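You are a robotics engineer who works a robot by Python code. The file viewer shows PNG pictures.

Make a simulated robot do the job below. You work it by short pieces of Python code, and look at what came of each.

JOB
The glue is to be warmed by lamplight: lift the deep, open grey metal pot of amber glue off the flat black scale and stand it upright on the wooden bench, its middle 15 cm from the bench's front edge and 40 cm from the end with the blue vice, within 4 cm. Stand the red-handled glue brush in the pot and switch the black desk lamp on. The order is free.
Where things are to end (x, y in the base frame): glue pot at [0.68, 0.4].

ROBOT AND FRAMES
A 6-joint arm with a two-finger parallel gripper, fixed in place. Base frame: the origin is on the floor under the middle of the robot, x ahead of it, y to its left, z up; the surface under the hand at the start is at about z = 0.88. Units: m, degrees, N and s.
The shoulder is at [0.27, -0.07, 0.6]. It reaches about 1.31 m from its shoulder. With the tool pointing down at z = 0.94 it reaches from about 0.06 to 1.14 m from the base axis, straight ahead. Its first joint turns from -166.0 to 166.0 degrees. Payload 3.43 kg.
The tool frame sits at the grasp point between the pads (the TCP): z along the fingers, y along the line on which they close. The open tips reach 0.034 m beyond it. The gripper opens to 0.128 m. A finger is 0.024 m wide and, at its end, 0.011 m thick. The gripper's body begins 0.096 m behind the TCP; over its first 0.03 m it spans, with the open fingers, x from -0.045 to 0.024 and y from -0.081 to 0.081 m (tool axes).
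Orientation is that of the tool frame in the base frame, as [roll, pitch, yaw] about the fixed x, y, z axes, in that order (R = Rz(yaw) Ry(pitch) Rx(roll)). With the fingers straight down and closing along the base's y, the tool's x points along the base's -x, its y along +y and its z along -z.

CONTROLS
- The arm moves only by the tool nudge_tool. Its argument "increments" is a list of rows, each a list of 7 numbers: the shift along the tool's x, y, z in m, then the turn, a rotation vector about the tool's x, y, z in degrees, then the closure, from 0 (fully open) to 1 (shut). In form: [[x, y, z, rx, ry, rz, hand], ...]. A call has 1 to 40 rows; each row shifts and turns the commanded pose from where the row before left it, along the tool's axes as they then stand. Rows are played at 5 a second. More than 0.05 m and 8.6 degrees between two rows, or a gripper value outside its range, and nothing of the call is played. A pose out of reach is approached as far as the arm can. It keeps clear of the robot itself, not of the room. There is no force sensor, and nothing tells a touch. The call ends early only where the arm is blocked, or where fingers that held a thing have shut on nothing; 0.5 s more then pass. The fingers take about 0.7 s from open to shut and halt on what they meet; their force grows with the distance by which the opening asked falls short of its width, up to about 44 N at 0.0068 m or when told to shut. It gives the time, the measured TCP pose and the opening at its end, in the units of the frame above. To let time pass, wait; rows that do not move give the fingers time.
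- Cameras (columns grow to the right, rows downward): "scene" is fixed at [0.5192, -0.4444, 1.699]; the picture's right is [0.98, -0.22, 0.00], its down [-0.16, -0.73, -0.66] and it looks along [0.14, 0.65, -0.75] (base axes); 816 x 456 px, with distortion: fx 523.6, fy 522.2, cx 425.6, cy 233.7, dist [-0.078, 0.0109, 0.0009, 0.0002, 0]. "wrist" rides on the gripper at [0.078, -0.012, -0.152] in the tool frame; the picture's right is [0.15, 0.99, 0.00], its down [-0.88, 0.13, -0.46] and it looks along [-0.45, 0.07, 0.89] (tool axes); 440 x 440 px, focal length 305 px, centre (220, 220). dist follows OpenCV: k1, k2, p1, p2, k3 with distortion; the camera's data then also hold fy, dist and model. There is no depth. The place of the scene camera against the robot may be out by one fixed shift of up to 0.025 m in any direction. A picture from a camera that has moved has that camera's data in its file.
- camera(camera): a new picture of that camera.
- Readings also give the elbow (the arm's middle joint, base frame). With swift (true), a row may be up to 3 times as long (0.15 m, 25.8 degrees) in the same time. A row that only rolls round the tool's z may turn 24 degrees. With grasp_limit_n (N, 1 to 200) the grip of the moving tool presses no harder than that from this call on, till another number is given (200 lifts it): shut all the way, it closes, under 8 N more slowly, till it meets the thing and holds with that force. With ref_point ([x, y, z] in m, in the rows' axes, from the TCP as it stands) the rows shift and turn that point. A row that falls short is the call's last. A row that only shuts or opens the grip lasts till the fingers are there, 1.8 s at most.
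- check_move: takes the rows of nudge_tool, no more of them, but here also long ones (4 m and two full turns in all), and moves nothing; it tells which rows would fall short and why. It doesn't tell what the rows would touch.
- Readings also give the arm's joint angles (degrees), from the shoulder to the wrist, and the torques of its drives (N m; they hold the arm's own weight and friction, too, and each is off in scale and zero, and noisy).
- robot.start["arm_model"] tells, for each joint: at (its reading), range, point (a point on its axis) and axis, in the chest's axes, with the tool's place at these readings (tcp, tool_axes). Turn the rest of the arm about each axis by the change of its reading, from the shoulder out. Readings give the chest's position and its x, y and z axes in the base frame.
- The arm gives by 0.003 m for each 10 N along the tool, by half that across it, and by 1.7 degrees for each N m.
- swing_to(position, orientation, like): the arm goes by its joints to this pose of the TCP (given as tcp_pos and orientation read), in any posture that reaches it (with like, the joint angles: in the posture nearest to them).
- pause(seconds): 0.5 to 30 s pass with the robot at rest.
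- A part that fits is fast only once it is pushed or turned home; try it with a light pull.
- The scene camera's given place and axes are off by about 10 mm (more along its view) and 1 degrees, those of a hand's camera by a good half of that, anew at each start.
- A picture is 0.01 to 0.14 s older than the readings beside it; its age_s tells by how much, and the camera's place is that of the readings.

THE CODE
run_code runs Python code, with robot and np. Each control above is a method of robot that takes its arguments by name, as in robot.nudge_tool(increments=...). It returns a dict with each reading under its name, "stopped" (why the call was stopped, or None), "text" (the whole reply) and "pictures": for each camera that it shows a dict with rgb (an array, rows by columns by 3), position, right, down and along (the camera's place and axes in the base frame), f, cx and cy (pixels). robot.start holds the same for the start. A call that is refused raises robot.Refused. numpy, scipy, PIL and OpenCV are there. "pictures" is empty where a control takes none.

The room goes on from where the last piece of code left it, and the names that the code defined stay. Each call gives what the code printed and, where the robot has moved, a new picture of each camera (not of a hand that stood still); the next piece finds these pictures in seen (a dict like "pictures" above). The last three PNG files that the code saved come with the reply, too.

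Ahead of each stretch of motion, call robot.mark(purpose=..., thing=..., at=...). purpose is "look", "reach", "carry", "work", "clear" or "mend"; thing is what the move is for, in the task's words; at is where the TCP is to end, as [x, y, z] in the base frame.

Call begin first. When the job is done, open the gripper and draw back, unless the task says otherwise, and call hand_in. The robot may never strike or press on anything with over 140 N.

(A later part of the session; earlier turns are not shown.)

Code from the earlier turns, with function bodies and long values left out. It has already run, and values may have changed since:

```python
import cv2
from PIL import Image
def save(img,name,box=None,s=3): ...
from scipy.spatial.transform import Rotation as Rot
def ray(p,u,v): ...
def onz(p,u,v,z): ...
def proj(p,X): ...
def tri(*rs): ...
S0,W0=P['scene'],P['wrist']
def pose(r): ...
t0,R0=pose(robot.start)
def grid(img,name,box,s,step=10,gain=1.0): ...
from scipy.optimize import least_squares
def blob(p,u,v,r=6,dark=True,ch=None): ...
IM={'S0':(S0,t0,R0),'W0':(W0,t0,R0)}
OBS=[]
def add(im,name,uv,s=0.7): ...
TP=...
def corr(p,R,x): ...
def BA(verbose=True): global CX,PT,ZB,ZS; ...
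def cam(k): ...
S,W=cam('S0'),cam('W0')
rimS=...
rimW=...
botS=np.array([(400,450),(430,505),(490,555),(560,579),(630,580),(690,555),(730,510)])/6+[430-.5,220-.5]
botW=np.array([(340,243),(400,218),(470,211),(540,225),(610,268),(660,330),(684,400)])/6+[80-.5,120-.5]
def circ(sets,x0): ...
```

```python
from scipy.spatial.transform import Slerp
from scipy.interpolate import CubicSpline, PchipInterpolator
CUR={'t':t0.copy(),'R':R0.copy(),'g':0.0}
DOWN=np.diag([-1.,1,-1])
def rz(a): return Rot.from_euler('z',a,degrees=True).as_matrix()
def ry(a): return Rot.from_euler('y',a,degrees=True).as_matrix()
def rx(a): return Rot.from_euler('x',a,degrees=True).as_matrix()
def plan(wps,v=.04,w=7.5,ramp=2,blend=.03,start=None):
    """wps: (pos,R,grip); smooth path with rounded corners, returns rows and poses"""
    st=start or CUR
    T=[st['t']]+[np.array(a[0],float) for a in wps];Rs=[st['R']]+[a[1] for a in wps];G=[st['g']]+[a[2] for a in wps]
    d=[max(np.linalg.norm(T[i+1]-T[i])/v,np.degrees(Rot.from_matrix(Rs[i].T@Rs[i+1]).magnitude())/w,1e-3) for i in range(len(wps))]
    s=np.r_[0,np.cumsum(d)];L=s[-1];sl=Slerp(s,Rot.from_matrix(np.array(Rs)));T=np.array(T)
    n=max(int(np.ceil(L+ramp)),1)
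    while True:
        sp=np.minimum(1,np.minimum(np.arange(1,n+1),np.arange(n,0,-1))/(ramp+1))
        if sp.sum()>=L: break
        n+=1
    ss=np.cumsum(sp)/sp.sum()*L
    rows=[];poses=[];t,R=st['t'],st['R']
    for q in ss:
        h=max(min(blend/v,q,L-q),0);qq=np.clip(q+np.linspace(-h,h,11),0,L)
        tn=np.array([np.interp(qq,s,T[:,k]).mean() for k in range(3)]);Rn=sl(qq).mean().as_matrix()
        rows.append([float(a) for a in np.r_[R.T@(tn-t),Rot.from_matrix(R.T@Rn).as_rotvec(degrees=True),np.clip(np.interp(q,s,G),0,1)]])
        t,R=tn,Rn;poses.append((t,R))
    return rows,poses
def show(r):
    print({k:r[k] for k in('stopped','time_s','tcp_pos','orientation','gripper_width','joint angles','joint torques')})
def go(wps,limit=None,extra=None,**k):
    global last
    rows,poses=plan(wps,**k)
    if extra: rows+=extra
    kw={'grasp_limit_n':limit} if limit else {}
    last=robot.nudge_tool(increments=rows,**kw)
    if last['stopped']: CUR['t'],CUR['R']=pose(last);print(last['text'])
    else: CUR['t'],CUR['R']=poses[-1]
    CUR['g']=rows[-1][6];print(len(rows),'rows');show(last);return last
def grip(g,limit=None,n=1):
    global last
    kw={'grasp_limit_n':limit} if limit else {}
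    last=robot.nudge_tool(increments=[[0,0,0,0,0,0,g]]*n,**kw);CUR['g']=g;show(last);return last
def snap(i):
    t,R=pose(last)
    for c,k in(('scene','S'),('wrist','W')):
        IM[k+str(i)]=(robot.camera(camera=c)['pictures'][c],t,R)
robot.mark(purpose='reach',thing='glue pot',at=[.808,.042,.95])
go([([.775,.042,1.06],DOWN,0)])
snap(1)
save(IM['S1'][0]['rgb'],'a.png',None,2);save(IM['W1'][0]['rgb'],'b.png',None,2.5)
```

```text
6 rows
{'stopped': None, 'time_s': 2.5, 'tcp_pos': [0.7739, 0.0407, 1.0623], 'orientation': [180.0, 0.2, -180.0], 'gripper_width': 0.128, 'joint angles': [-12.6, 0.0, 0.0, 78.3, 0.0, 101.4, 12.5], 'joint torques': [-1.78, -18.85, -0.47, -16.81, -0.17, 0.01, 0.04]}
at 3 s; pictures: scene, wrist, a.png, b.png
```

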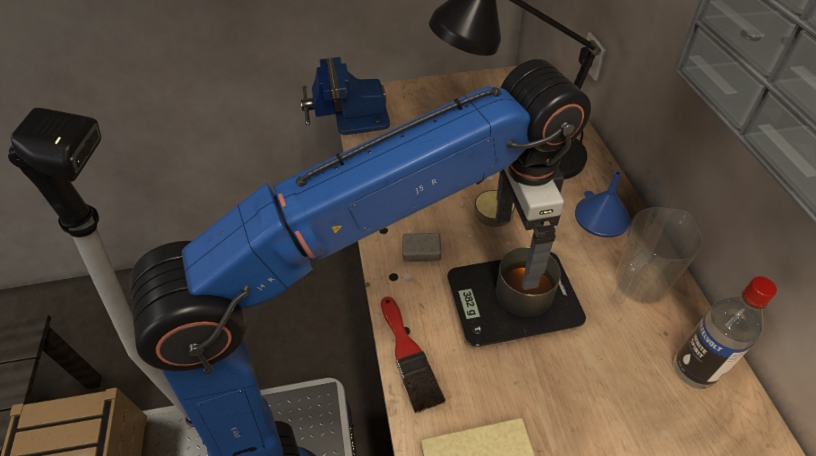

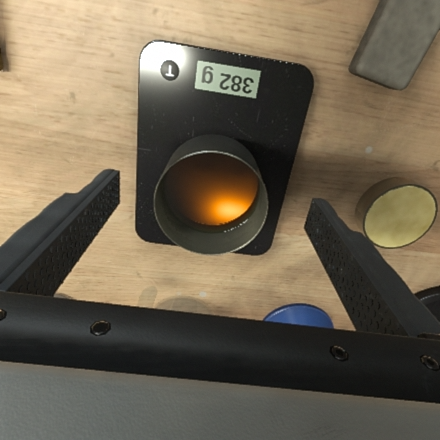

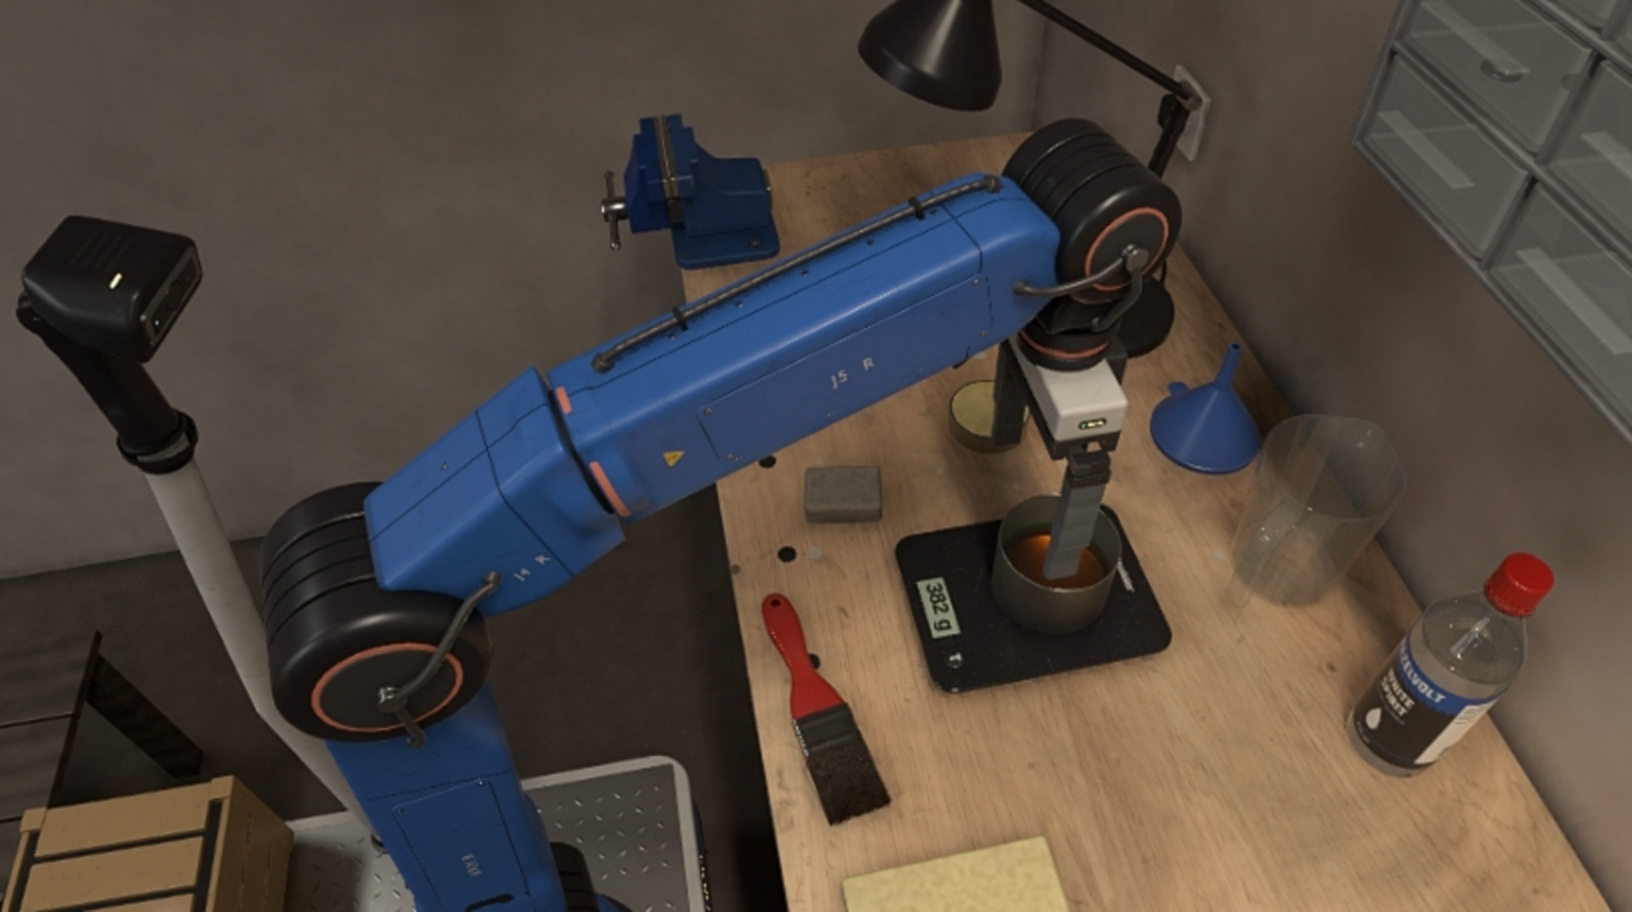

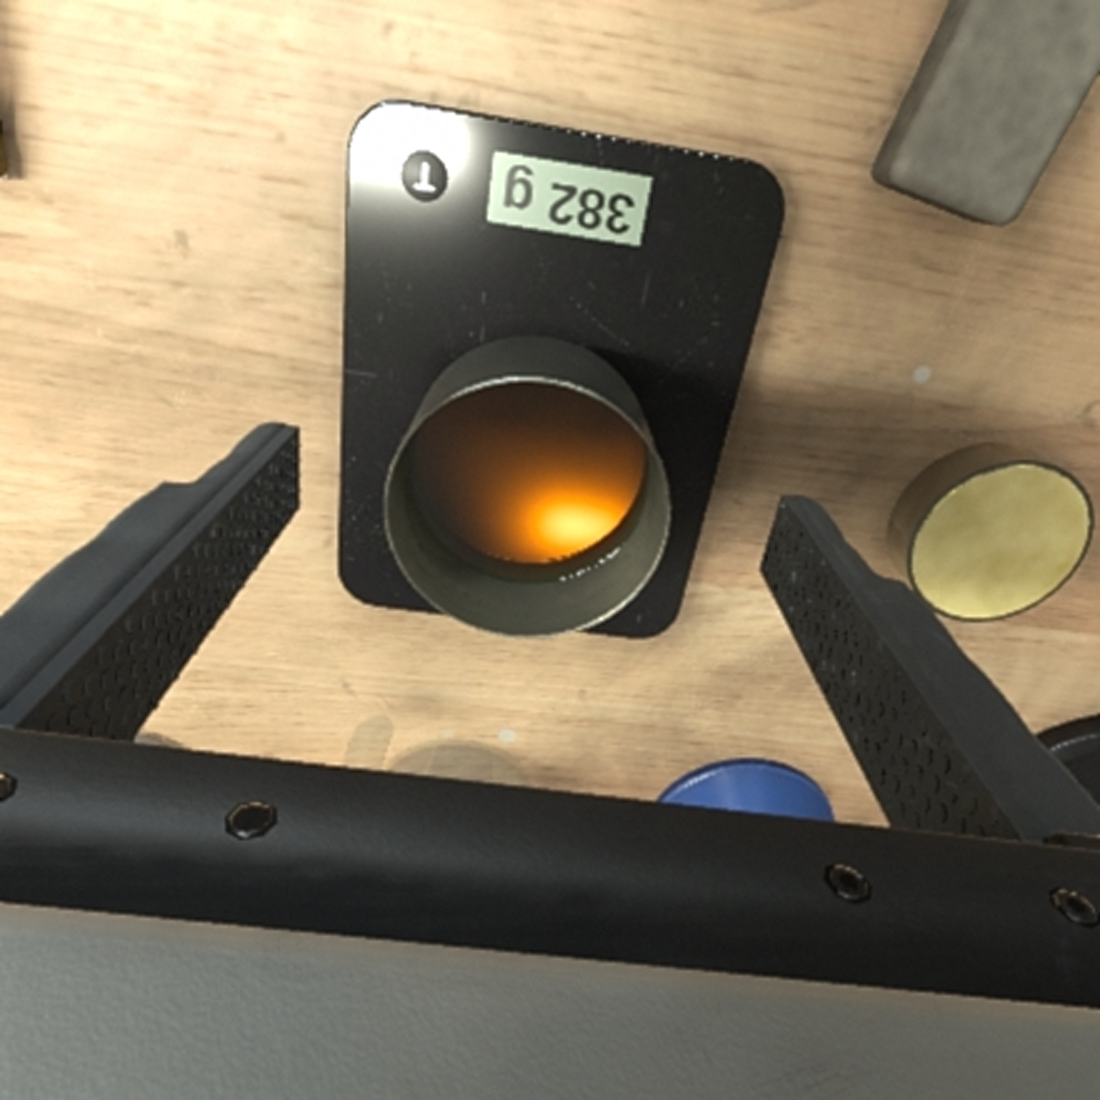

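```python
W1=IM['W1'][0];S1=IM['S1'][0]
for k,b in [('b_s3',(507,736)),('b_s4',(922,374))]: add('W1',k,blob(W1,b[0]/2.5,b[1]/2.5,8,0,2))
for k,b in [('s_d1',(653,177)),('s_d2',(487,222)),('s_d3',(640,246)),('s_d4',(494,151))]: add('W1',k,np.array(b)/2.5-.5)
add('S1','t_a',(1046/2-.5,578/2-.5),1.5);add('S1','t_b',(1076/2-.5,574/2-.5),1.5);add('S1','t_c',(993/2-.5,446/2-.5),1.5);add('S1','t_d',(1020/2-.5,442/2-.5),1.5)
BA()
S,W=cam('S0'),cam('W0')
rimW1=np.array([(385,500),(398,450),(440,404),(490,382),(540,378),(590,393),(640,435),(670,505),(660,565),(620,610),(570,632),(520,636),(460,622),(410,580)])/2.5-.5
print('rim',circ([(S,rimS),(W,rimW),(cam('W1'),rimW1)],[.8,.04,.97,.045]))
for n,uv in [('shadeL',(859,45)),('shadeR',(1000,85)),('shadeB',(965,110)),('elbow',(1190,100)),('arm top',(1025,0)),('pivot',(1103,277))]:
    o,d=ray(S,uv[0]/2,uv[1]/2)
    print(n,[o+d*(y-o[1])/d[1] for y in(.3,.35,.4,.45)])
grid(S1['rgb'],'a.png',(410,0,620,110),6,gain=2)
```

```text
scene [ 0.0007 -0.0008  0.0003] [-1.535   0.2704  0.3879] wrist [ 0.0041  0.0025 -0.0022] [ 0.1117 -0.2079  0.0671] z [0.872  0.8909] [0.0028 0.0025]
b_h1 [0.5832 0.1402 0.872 ] [0.0015 0.0017 0.0028]
b_h2 [0.5835 0.2613 0.872 ] [0.0018 0.0023 0.0028]
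b_s1 [0.6096 0.1364 0.872 ] [0.0014 0.0017 0.0028]
b_s2 [0.9186 0.2489 0.872 ] [0.0025 0.0023 0.0028]
b_s3 [0.9926 0.0492 0.872 ] [0.0024 0.0014 0.0028]
b_s4 [0.7546 0.2099 0.872 ] [0.0015 0.002  0.0028]
b_s5 [0.8256 0.1743 0.872 ] [0.0019 0.0018 0.0028]
s_d1 [0.6931 0.0698 0.8909] [0.001  0.0012 0.0025]
s_d2 [0.7183 0.0087 0.8909] [0.001  0.001  0.0025]
s_d3 [0.7182 0.0702 0.8909] [0.0011 0.0012 0.0025]
s_d4 [0.6933 0.0086 0.8909] [0.001  0.0011 0.0025]
rim (array([0.81  , 0.0397, 0.9633, 0.0523]), np.float64(0.0018117887224825754))
shadeL [array([0.6875, 0.3   , 1.2981]), array([0.6988, 0.35  , 1.2712]), array([0.71  , 0.4   , 1.2443]), array([0.7213, 0.45  , 1.2174])]
shadeR [array([0.8068, 0.3   , 1.2502]), array([0.826 , 0.35  , 1.2201]), array([0.8453, 0.4   , 1.1899]), array([0.8645, 0.45  , 1.1598])]
shadeB [array([0.7784, 0.3   , 1.2303]), array([0.7957, 0.35  , 1.1989]), array([0.8131, 0.4   , 1.1674]), array([0.8304, 0.45  , 1.136 ])]
elbow [array([0.9853, 0.3   , 1.2169]), array([1.0166, 0.35  , 1.1845]), array([1.0478, 0.4   , 1.1521]), array([1.079 , 0.45  , 1.1198])]
arm top [array([0.8194, 0.3   , 1.3221]), array([0.8395, 0.35  , 1.2968]), array([0.8596, 0.4   , 1.2715]), array([0.8797, 0.45  , 1.2462])]
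pivot [array([0.9402, 0.3   , 1.0236]), array([0.9684, 0.35  , 0.9782]), array([0.9966, 0.4   , 0.9329]), array([1.0248, 0.45  , 0.8875])]
at 3 s; pictures: a.png
```

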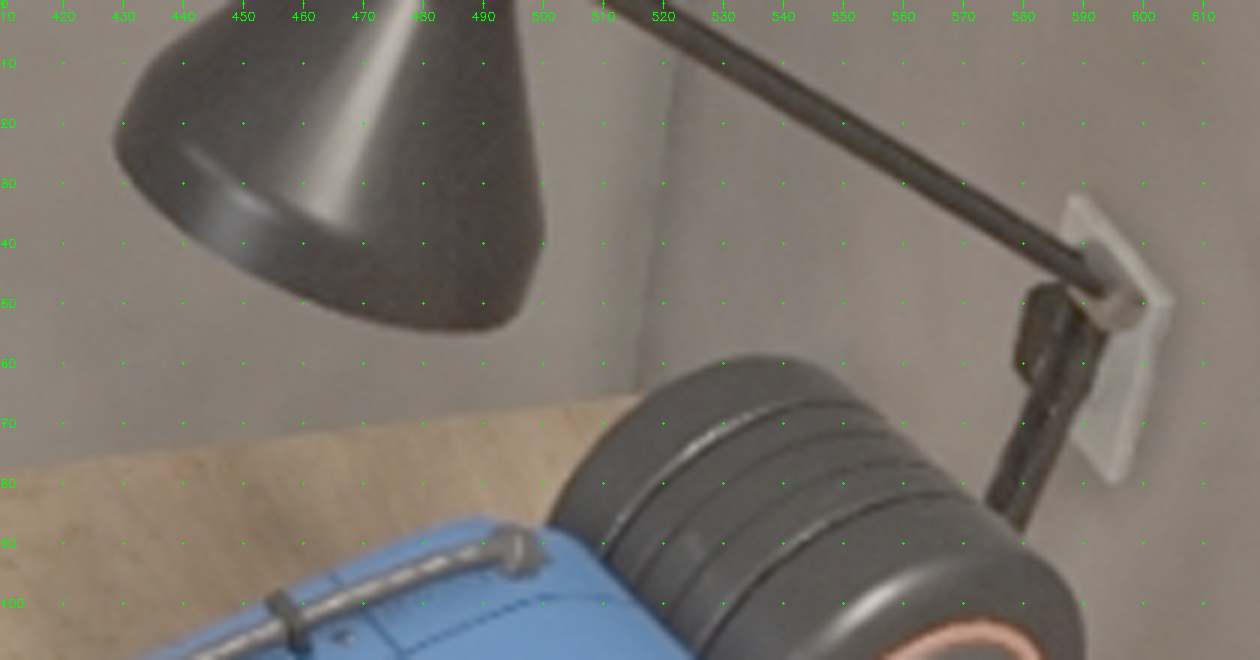

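```python
RP=ry(-38)@DOWN
print(RP[:,2])
wp=[([.785,.040,.99],RP,0),([.8095,.040,.943],RP,0)]
rows,_=plan(wp+[([.8095,.04,1.0],RP,0),([.68,.4,1.0],rz(35)@RP,0),([.68,.4,.924],rz(35)@RP,0)])
print(robot.check_move(increments=rows)['text'])
robot.mark(purpose='reach',thing='glue pot',at=[.8095,.040,.943])
go(wp,v=.025,blend=.02)
snap(2)
save(IM['S2'][0]['rgb'],'a.png',(380,170,640,370),4);save(IM['W2'][0]['rgb'],'b.png',None,2.5)
```

```text
[ 0.6157  0.     -0.788 ]
every row is in reach
10 rows
{'stopped': None, 'time_s': 4.9, 'tcp_pos': [0.8105, 0.0389, 0.9457], 'orientation': [179.9, 38.1, 180.0], 'gripper_width': 0.128, 'joint angles': [-16.1, -13.6, 0.0, 111.5, -13.9, 45.8, 22.6], 'joint torques': [-1.48, -8.98, -0.78, -18.41, -0.47, -0.91, -0.02]}
at 5 s; pictures: scene, wrist, a.png, b.png
```

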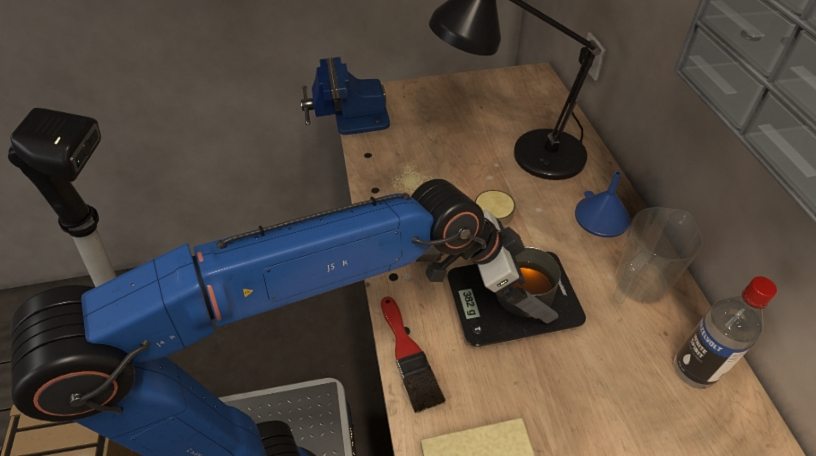

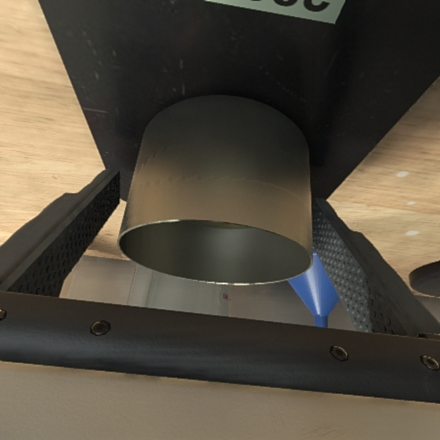

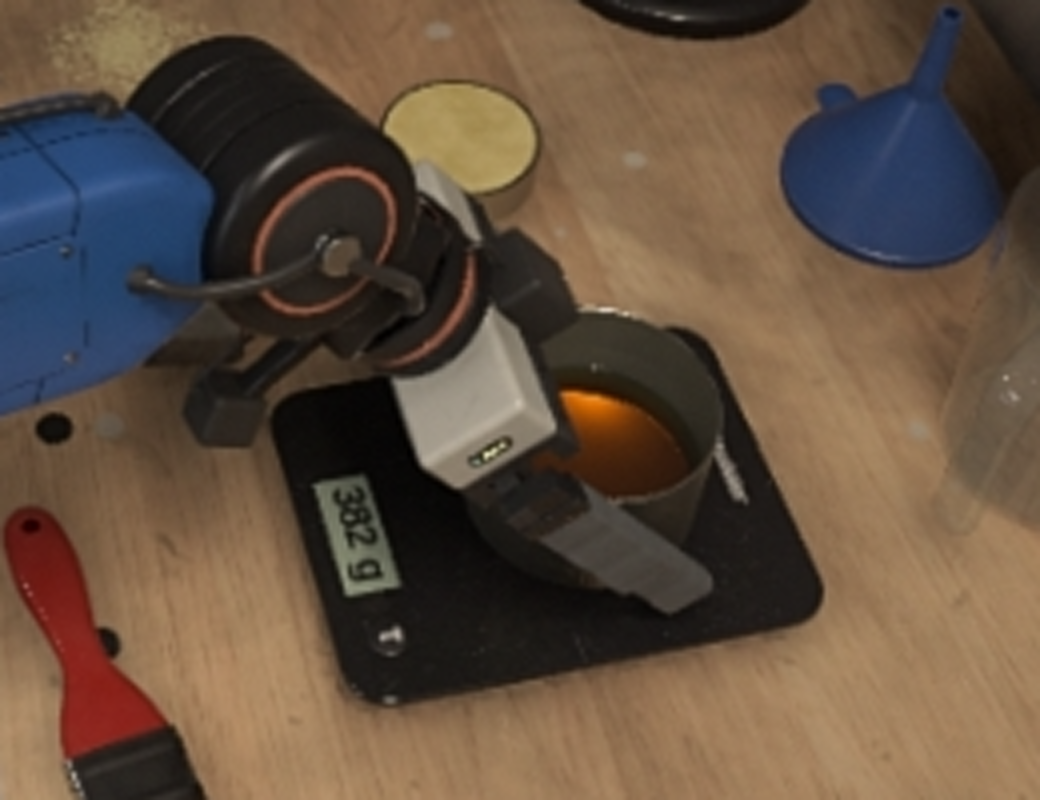

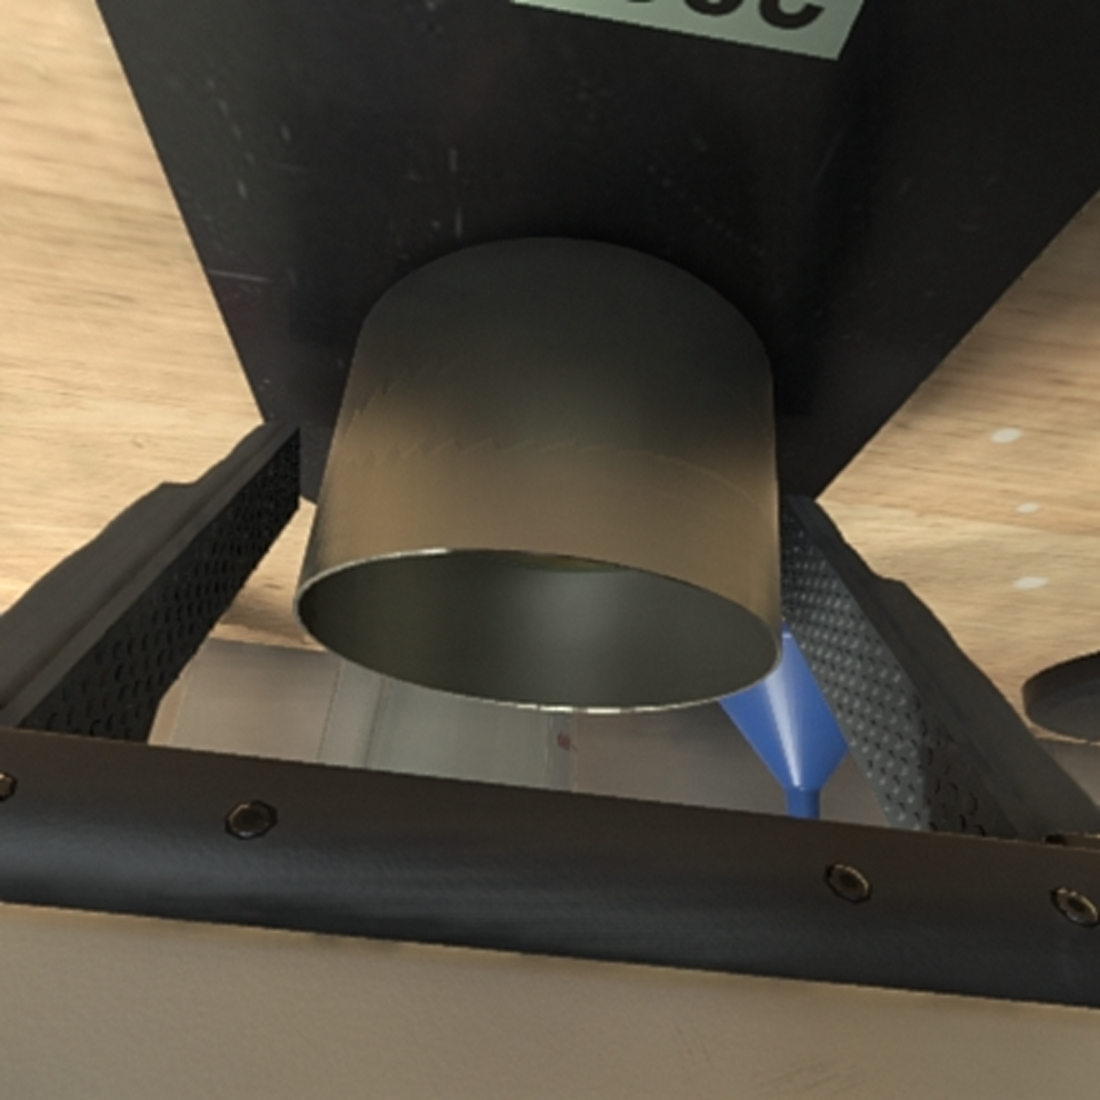

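```python
W2=IM['W2'][0];S2=IM['S2'][0]
for k,b in [('b_s5',(1005,436)),('b_s2',(1030,583))]: add('W2',k,np.array(b)/2.5-.5)
add('W2','s_d3',np.array((837,59))/2.5-.5)
add('W2','b_s6',np.array((1027,508))/2.5-.5);add('W0','b_s6',np.array((654,571))/2.5-.5)
add('S2','t_a',(380+670/4-.5,170+616/4-.5),1.5);add('S2','t_b',(380+712/4-.5,170+591/4-.5),1.5)
BA()
S,W=cam('S0'),cam('W0')
rimW2=np.array([(296,605),(330,572),(400,553),(480,549),(560,555),(650,572),(730,603),(781,655),(750,686),(680,705),(600,711),(500,703),(400,679),(330,646)])/2.5-.5
botW2=np.array([(365,320),(400,280),(470,247),(550,236),(630,248),(700,283),(750,330)])/2.5-.5
print('rim',circ([(S,rimS),(W,rimW),(cam('W1'),rimW1),(cam('W2'),rimW2)],[.8,.04,.965,.05]))
print('bot',circ([(S,botS),(W,botW),(cam('W2'),botW2)],[.8,.04,.9,.045]))
grip(1,limit=32)
```

```text
scene [ 0.0022 -0.0026 -0.0075] [-1.0817  0.1973  0.4987] wrist [ 0.0051  0.0018 -0.0027] [-0.0289 -0.3764 -0.0248] z [0.8767 0.8944] [0.001  0.0012]
res W1 s_d3 [1.4958 0.107 ]
b_h1 [0.584  0.14   0.8767] [0.0013 0.0012 0.0011]
b_h2 [0.5841 0.2602 0.8767] [0.0015 0.0014 0.0011]
b_s1 [0.6101 0.1363 0.8767] [0.0013 0.0012 0.0011]
b_s2 [0.9169 0.2489 0.8768] [0.0016 0.0016 0.0011]
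b_s3 [0.9898 0.0501 0.8767] [0.0016 0.0012 0.0011]
b_s4 [0.7537 0.2088 0.8767] [0.0011 0.0012 0.0011]
b_s5 [0.8244 0.1743 0.8767] [0.0012 0.0011 0.001 ]
b_s6 [0.8612 0.2077 0.8768] [0.0014 0.0014 0.0011]
s_d1 [0.693  0.0699 0.8944] [0.001  0.0009 0.0012]
s_d2 [0.7181 0.0094 0.8944] [0.0009 0.0008 0.0012]
s_d3 [0.7178 0.0709 0.8945] [0.0009 0.0007 0.0012]
s_d4 [0.6933 0.0092 0.8944] [0.0009 0.0009 0.0012]
rim (array([0.8095, 0.0405, 0.9649, 0.052 ]), np.float64(0.002557836199450804))
bot (array([0.8109, 0.0407, 0.8967, 0.0527]), np.float64(0.0012134792790726642))
{'stopped': None, 'time_s': 6.8, 'tcp_pos': [0.8107, 0.0387, 0.9456], 'orientation': [179.8, 38.1, 179.9], 'gripper_width': 0.1035, 'joint angles': [-16.0, -13.5, 0.0, 111.4, -13.7, 45.9, 22.5], 'joint torques': [-1.37, -9.01, -0.8, -19.07, -0.37, -0.74, -0.05]}
at 7 s; pictures: scene, wrist
```

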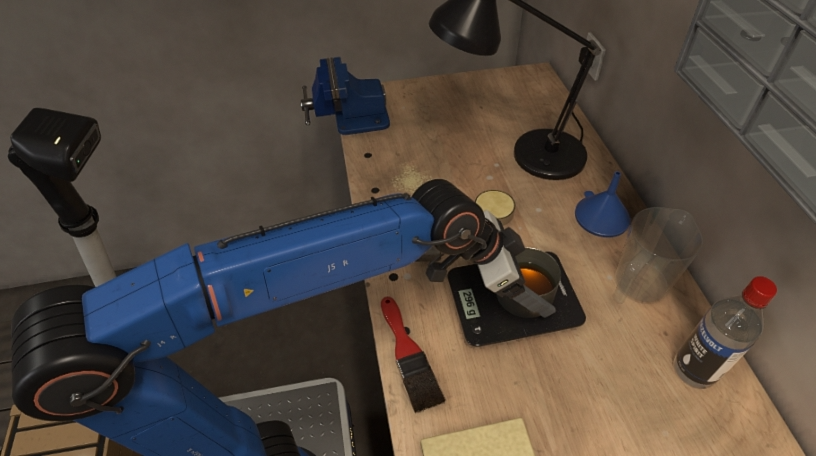

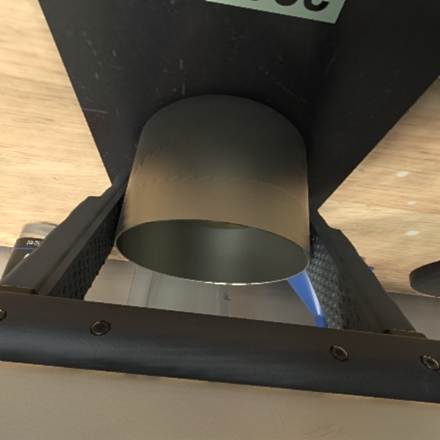

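```python
RQ=rz(40)@RP
robot.mark(purpose='carry',thing='glue pot',at=[.68,.4,.927])
go([([.8095,.04,.995],RP,1),([.68,.4,.985],RQ,1),([.68,.4,.94],RQ,1)],v=.028,ramp=3,blend=.04)
snap(3)
save(IM['S3'][0]['rgb'],'a.png',(300,0,620,260),4);save(IM['W3'][0]['rgb'],'b.png',None,2.5)
```

```text
21 rows
{'stopped': None, 'time_s': 12.0, 'tcp_pos': [0.6809, 0.3996, 0.9408], 'orientation': [-179.7, 38.1, -139.7], 'gripper_width': 0.1035, 'joint angles': [-52.0, -6.3, 0.0, 105.5, -11.1, 43.8, 17.2], 'joint torques': [-1.14, -18.18, -0.77, -21.56, -0.44, -1.51, 0.09]}
at 12 s; pictures: scene, wrist, a.png, b.png
```

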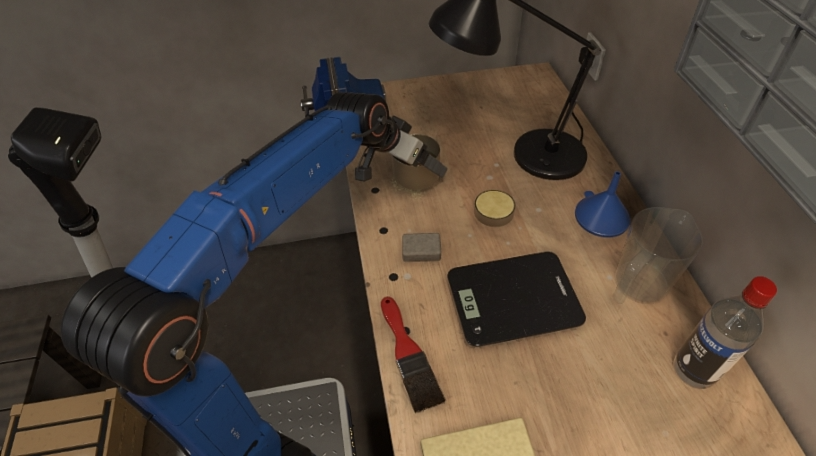

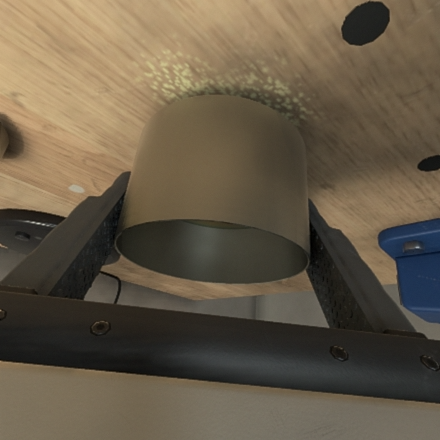

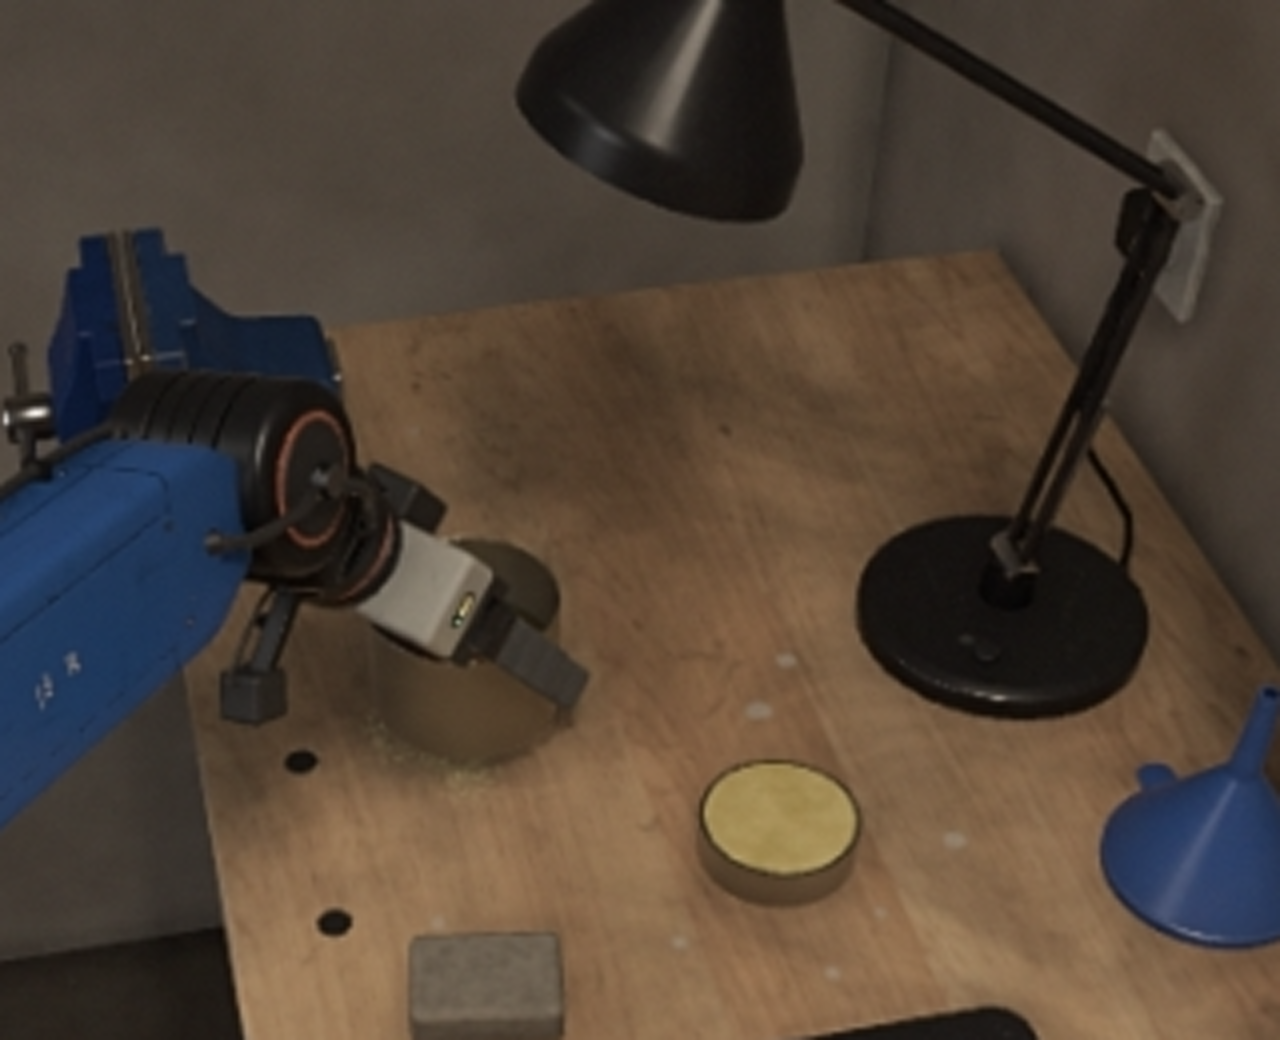

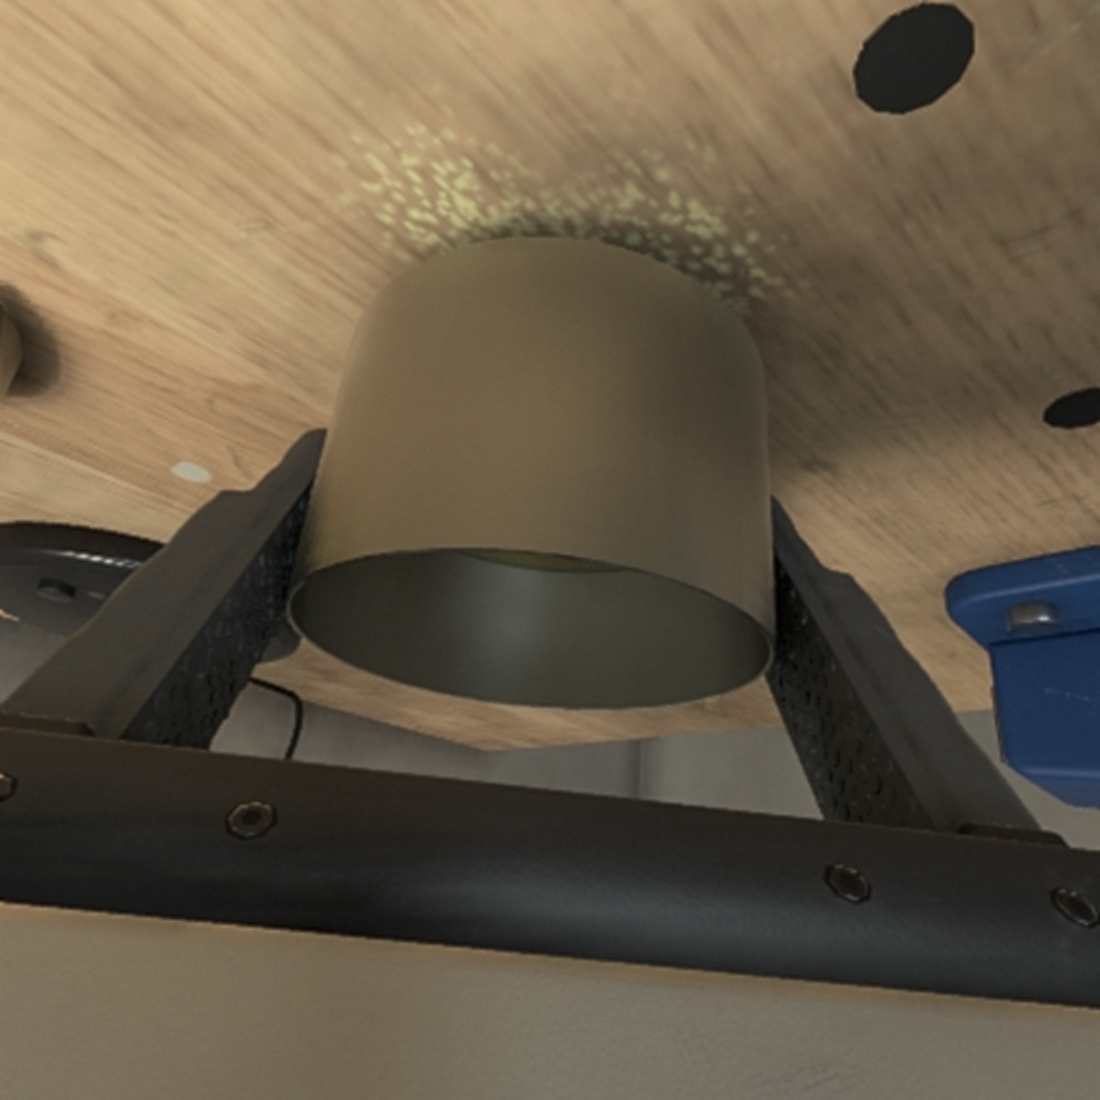

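```python
go([([.68,.4,.9255],RQ,1)],v=.006,ramp=1)
snap(4)
W3=IM['W3'][0];S3=IM['S3'][0]
add('W3','b_h3',np.array((913,59))/2.5-.5);add('S3','b_h3',blob(S3,375,190,7,1,2))
add('W3','b_s7',np.array((191,472))/2.5-.5);add('S3','b_s7',blob(S3,490,177,6,0,2))
add('W3','b_corner',np.array((486,751))/2.5-.5,1.2);add('S3','b_corner',(300+996/4-.5,250/4-.5),1)
add('W3','btn',np.array((57,586))/2.5-.5,1);add('S3','btn',(546.3,162),1);add('W0','btn',(335.5,301.5),1)
BA()
grid(W3['rgb'],'a.png',(0,195,80,275),11,gain=1.8)
```

```text
4 rows
{'stopped': None, 'time_s': 13.3, 'tcp_pos': [0.6804, 0.3999, 0.9277], 'orientation': [-179.8, 38.1, -139.8], 'gripper_width': 0.1035, 'joint angles': [-51.9, -6.2, 0.0, 107.0, -11.0, 42.2, 17.5], 'joint torques': [-1.35, -16.12, -0.66, -20.39, -0.47, -1.22, 0.03]}
scene [ 0.0015 -0.0045 -0.0088] [-0.8951  0.2387  0.3915] wrist [ 0.0049  0.0018 -0.003 ] [-0.0714 -0.3138  0.0813] z [0.8776 0.8947] [0.0008 0.0011]
res W1 s_d3 [1.4605 0.0668]
b_corner [1.156  0.8023 0.8776] [0.0051 0.0057 0.0009]
b_h1 [0.5838 0.1404 0.8775] [0.0011 0.001  0.0009]
b_h2 [0.5841 0.2606 0.8776] [0.0012 0.0012 0.0009]
b_h3 [0.5845 0.3819 0.8776] [0.0007 0.0008 0.0009]
b_s1 [0.6098 0.1367 0.8776] [0.0011 0.001  0.0009]
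b_s2 [0.9164 0.2485 0.8776] [0.0015 0.0014 0.0008]
b_s3 [0.9889 0.0497 0.8776] [0.0014 0.0011 0.0009]
b_s4 [0.7536 0.2088 0.8775] [0.0009 0.001  0.0009]
b_s5 [0.8239 0.1741 0.8775] [0.0011 0.001  0.0008]
b_s6 [0.8606 0.2073 0.8776] [0.0013 0.0012 0.0008]
b_s7 [0.8444 0.3674 0.8776] [0.0018 0.0011 0.0008]
btn [0.9762 0.3644 0.8988] [0.0026 0.0014 0.0016]
s_d1 [0.6928 0.0702 0.8947] [0.0008 0.0008 0.0012]
s_d2 [0.7177 0.0096 0.8947] [0.0008 0.0008 0.0012]
s_d3 [0.7176 0.0712 0.8948] [0.0008 0.0006 0.0011]
s_d4 [0.6929 0.0095 0.8947] [0.0008 0.0008 0.0012]
at 13 s; pictures: scene, wrist, a.png
```

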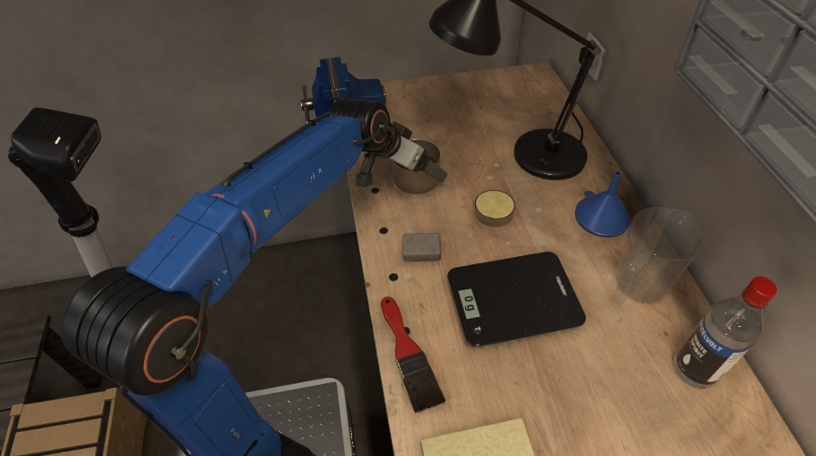

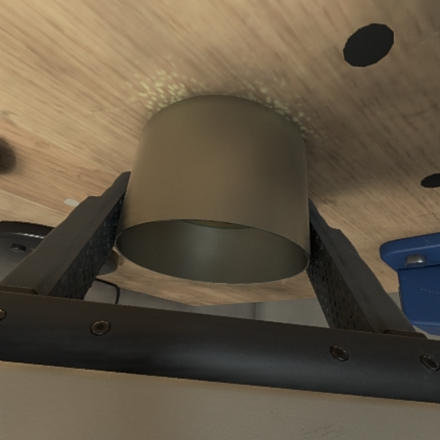

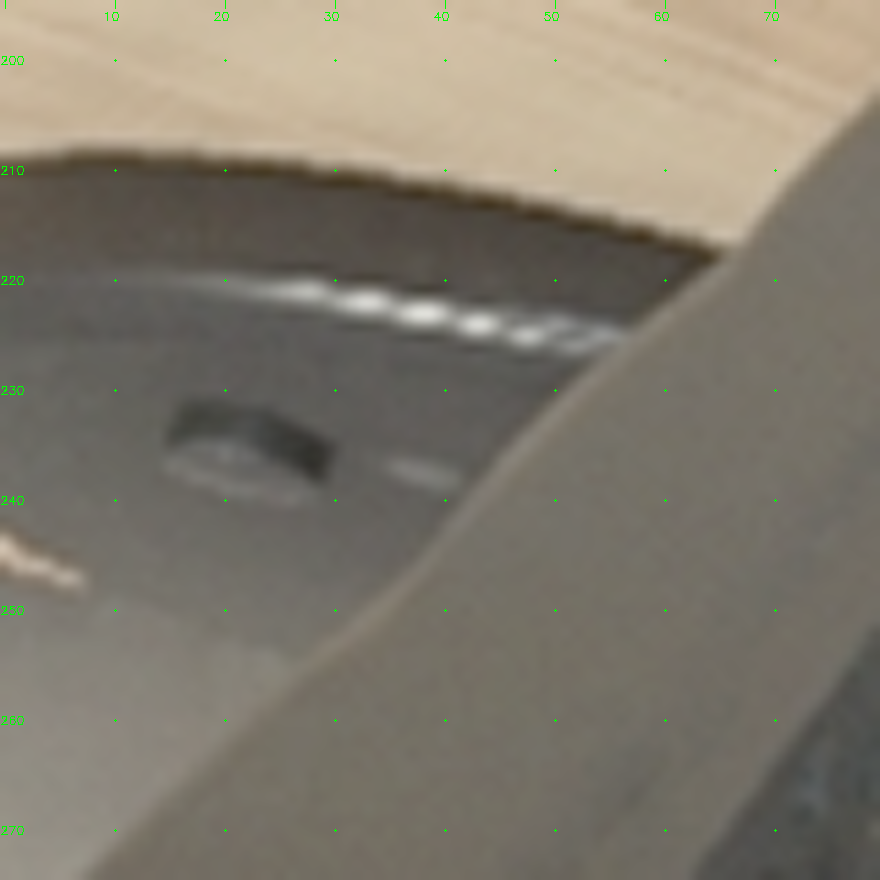

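```python
OBS[:]=[o for o in OBS if o[1]!='btn']
add('W3','btn',(22,237),.7);add('S3','btn',(546.3,162),.7);add('W0','btn',(335.8,302),1)
BA(False);print(PT['btn'])
SH=np.array([.2706,-.0685,.5998]);am=robot.start['arm_model'];pp=np.array(am['point'])
L1=np.linalg.norm(pp[3]-pp[1]);L2=np.linalg.norm(pp[5]-pp[3])
def body(t,R,w=.128):
    wc=t-.251*R[:,2];d=wc-SH;D=np.linalg.norm(d);e=d/D
    a=(L1**2-L2**2+D*D)/(2*D);h=np.sqrt(max(L1**2-a*a,0));up=np.array([0,0,1.])-e*e[2];up/=np.linalg.norm(up)
    el=SH+a*e+h*up
    sp=[('wrist',wc,.085)]+[('fore',wc+(el-wc)*f,.075+.02*f) for f in np.linspace(.1,1,10)]
    sp+=[('body',t+R@np.array([-.008,y,z]),.045) for y in(-.055,0,.055) for z in(-.125,-.15)]
    sp+=[('cam',t+R@np.array([.085,-.012,-.163]),.03)]
    sp+=[('fing',t+R@np.array([0,s*(w/2+.008),z]),.016) for s in(-1,1) for z in np.linspace(-.09,.022,8)]
    return sp
LAMP=[(np.array([.778,.40,1.225]),.078),(np.array([.81,.40,1.30]),.05)]
LAMP+=[(np.array([1.05,.405,1.15])+f*np.array([-.22,0,.14]),.02) for f in np.linspace(0,1,10)]
LAMP+=[(np.array([1.0,.405,.92])+f*np.array([.05,0,.23]),.025) for f in np.linspace(0,1,10)]
def clear(poses,obst=None,w=.128):
    out={}
    for t,R in poses:
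        for n,c,r in body(t,R,w):
            d=min(np.linalg.norm(c-o)-r-q for o,q in (obst or LAMP));out[n]=round(float(min(out.get(n,9),d)),3)
    return out
def ori(tilt,az): return rz(az)@ry(-tilt)@DOWN
RL=ori(25,70);EDGE=np.array([.009,0,.034])
tb=PT['btn']-RL@EDGE;print(tb)
wpL=[([.655,.379,1.005],RQ,0),([.74,.29,1.02],ori(33,50),.3),([.90,.285,1.0],ori(27,65),1),(tb+[0,0,.03],RL,1)]
rows,poses=plan(wpL,start=dict(CUR,g=0));print(len(rows),clear(poses[:-5]),clear(poses[-5:]+[(tb,RL)],w=0))
print(robot.check_move(increments=rows)['text'])
POT=[(np.array([.68+.052*np.cos(a),.4+.052*np.sin(a),.948]),0) for a in np.linspace(0,6.28,40)]
for p in poses: print(p[0],clear([p],POT)['fing'])
```

```text
scene [ 0.0013 -0.0053 -0.009 ] [-0.845   0.2252  0.4027] wrist [ 0.0051  0.0017 -0.0032] [-0.1199 -0.3096  0.1118] z [0.8777 0.8946] [0.0008 0.0011]
res W1 s_d3 [1.3916 0.0596]
[0.9754 0.3645 0.902 ]
[0.9733 0.3587 0.9366]
15 {'wrist': 0.056, 'fore': 0.085, 'body': 0.044, 'cam': 0.169, 'fing': 0.088} {'wrist': 0.043, 'fore': 0.046, 'body': 0.04, 'cam': 0.154, 'fing': 0.003}
every row is in reach
[0.6764 0.397  0.9369] 0.005
[0.6693 0.391  0.9597] 0.005
[0.6617 0.3804 0.9912] 0.016
[0.6725 0.3609 1.0076] 0.026
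[0.6974 0.3346 1.0125] 0.038
[0.7229 0.3084 1.0168] 0.038
[0.7527 0.2919 1.0177] 0.036
[0.7883 0.2885 1.014 ] 0.04
[0.825  0.2873 1.0094] 0.056
[0.8616 0.2862 1.0048] 0.081
[0.8959 0.2903 0.9989] 0.106
[0.9237 0.3088 0.9892] 0.123
[0.9485 0.3337 0.9779] 0.14
[0.965  0.3504 0.9703] 0.153
[0.9733 0.3587 0.9666] 0.159
at 13 s; pictures: scene, wrist
```

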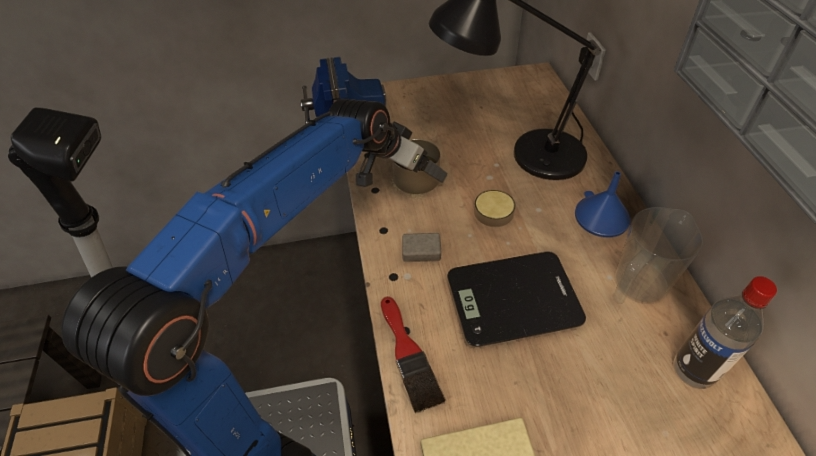

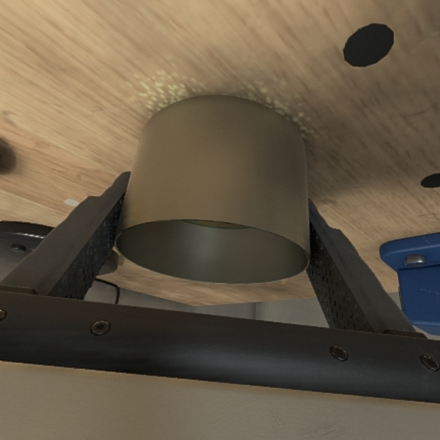

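```python
RL=ori(30,70);tb=PT['btn']-RL@EDGE
robot.mark(purpose='clear',thing='glue pot',at=[.655,.379,1.0])
grip(0)
go([([.655,.379,1.0],RQ,0)],v=.035,ramp=1)
robot.mark(purpose='reach',thing='desk lamp switch',at=[float(a) for a in tb+[0,0,.025]])
wpL=[([.74,.285,1.02],ori(35,52),.3),([.90,.28,1.0],ori(31,66),1),(tb+[0,0,.025],RL,1)]
print(clear(plan(wpL)[1]))
go(wpL)
snap(5)
save(IM['S5'][0]['rgb'],'a.png',(340,0,660,260),4);save(IM['W5'][0]['rgb'],'b.png',None,2.5)
```

```text
{'stopped': None, 'time_s': 14.1, 'tcp_pos': [0.6804, 0.4001, 0.9282], 'orientation': [179.9, 38.0, -139.9], 'gripper_width': 0.1278, 'joint angles': [-51.8, -6.2, 0.0, 106.9, -10.8, 42.2, 17.3], 'joint torques': [-1.86, -14.52, -0.83, -18.96, -0.37, -0.82, 0.09]}
4 rows
{'stopped': None, 'time_s': 15.6, 'tcp_pos': [0.6562, 0.3787, 1.0027], 'orientation': [179.9, 38.0, -140.0], 'gripper_width': 0.1278, 'joint angles': [-52.7, -9.3, 0.0, 101.1, -10.0, 51.3, 16.4], 'joint torques': [-1.37, -12.09, -0.79, -18.07, -0.32, -0.92, 0.07]}
{'wrist': 0.063, 'fore': 0.063, 'body': 0.053, 'cam': 0.167, 'fing': 0.033}
13 rows
{'stopped': None, 'time_s': 19.0, 'tcp_pos': [0.9722, 0.3566, 0.964], 'orientation': [-180.0, 30.1, -109.9], 'gripper_width': 0.0157, 'joint angles': [-25.1, 20.2, 0.0, 67.8, 22.0, 71.0, -48.3], 'joint torques': [-0.74, -38.89, -0.47, -18.06, 0.5, -0.61, 0.02]}
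at 19 s; pictures: scene, wrist, a.png, b.png
```

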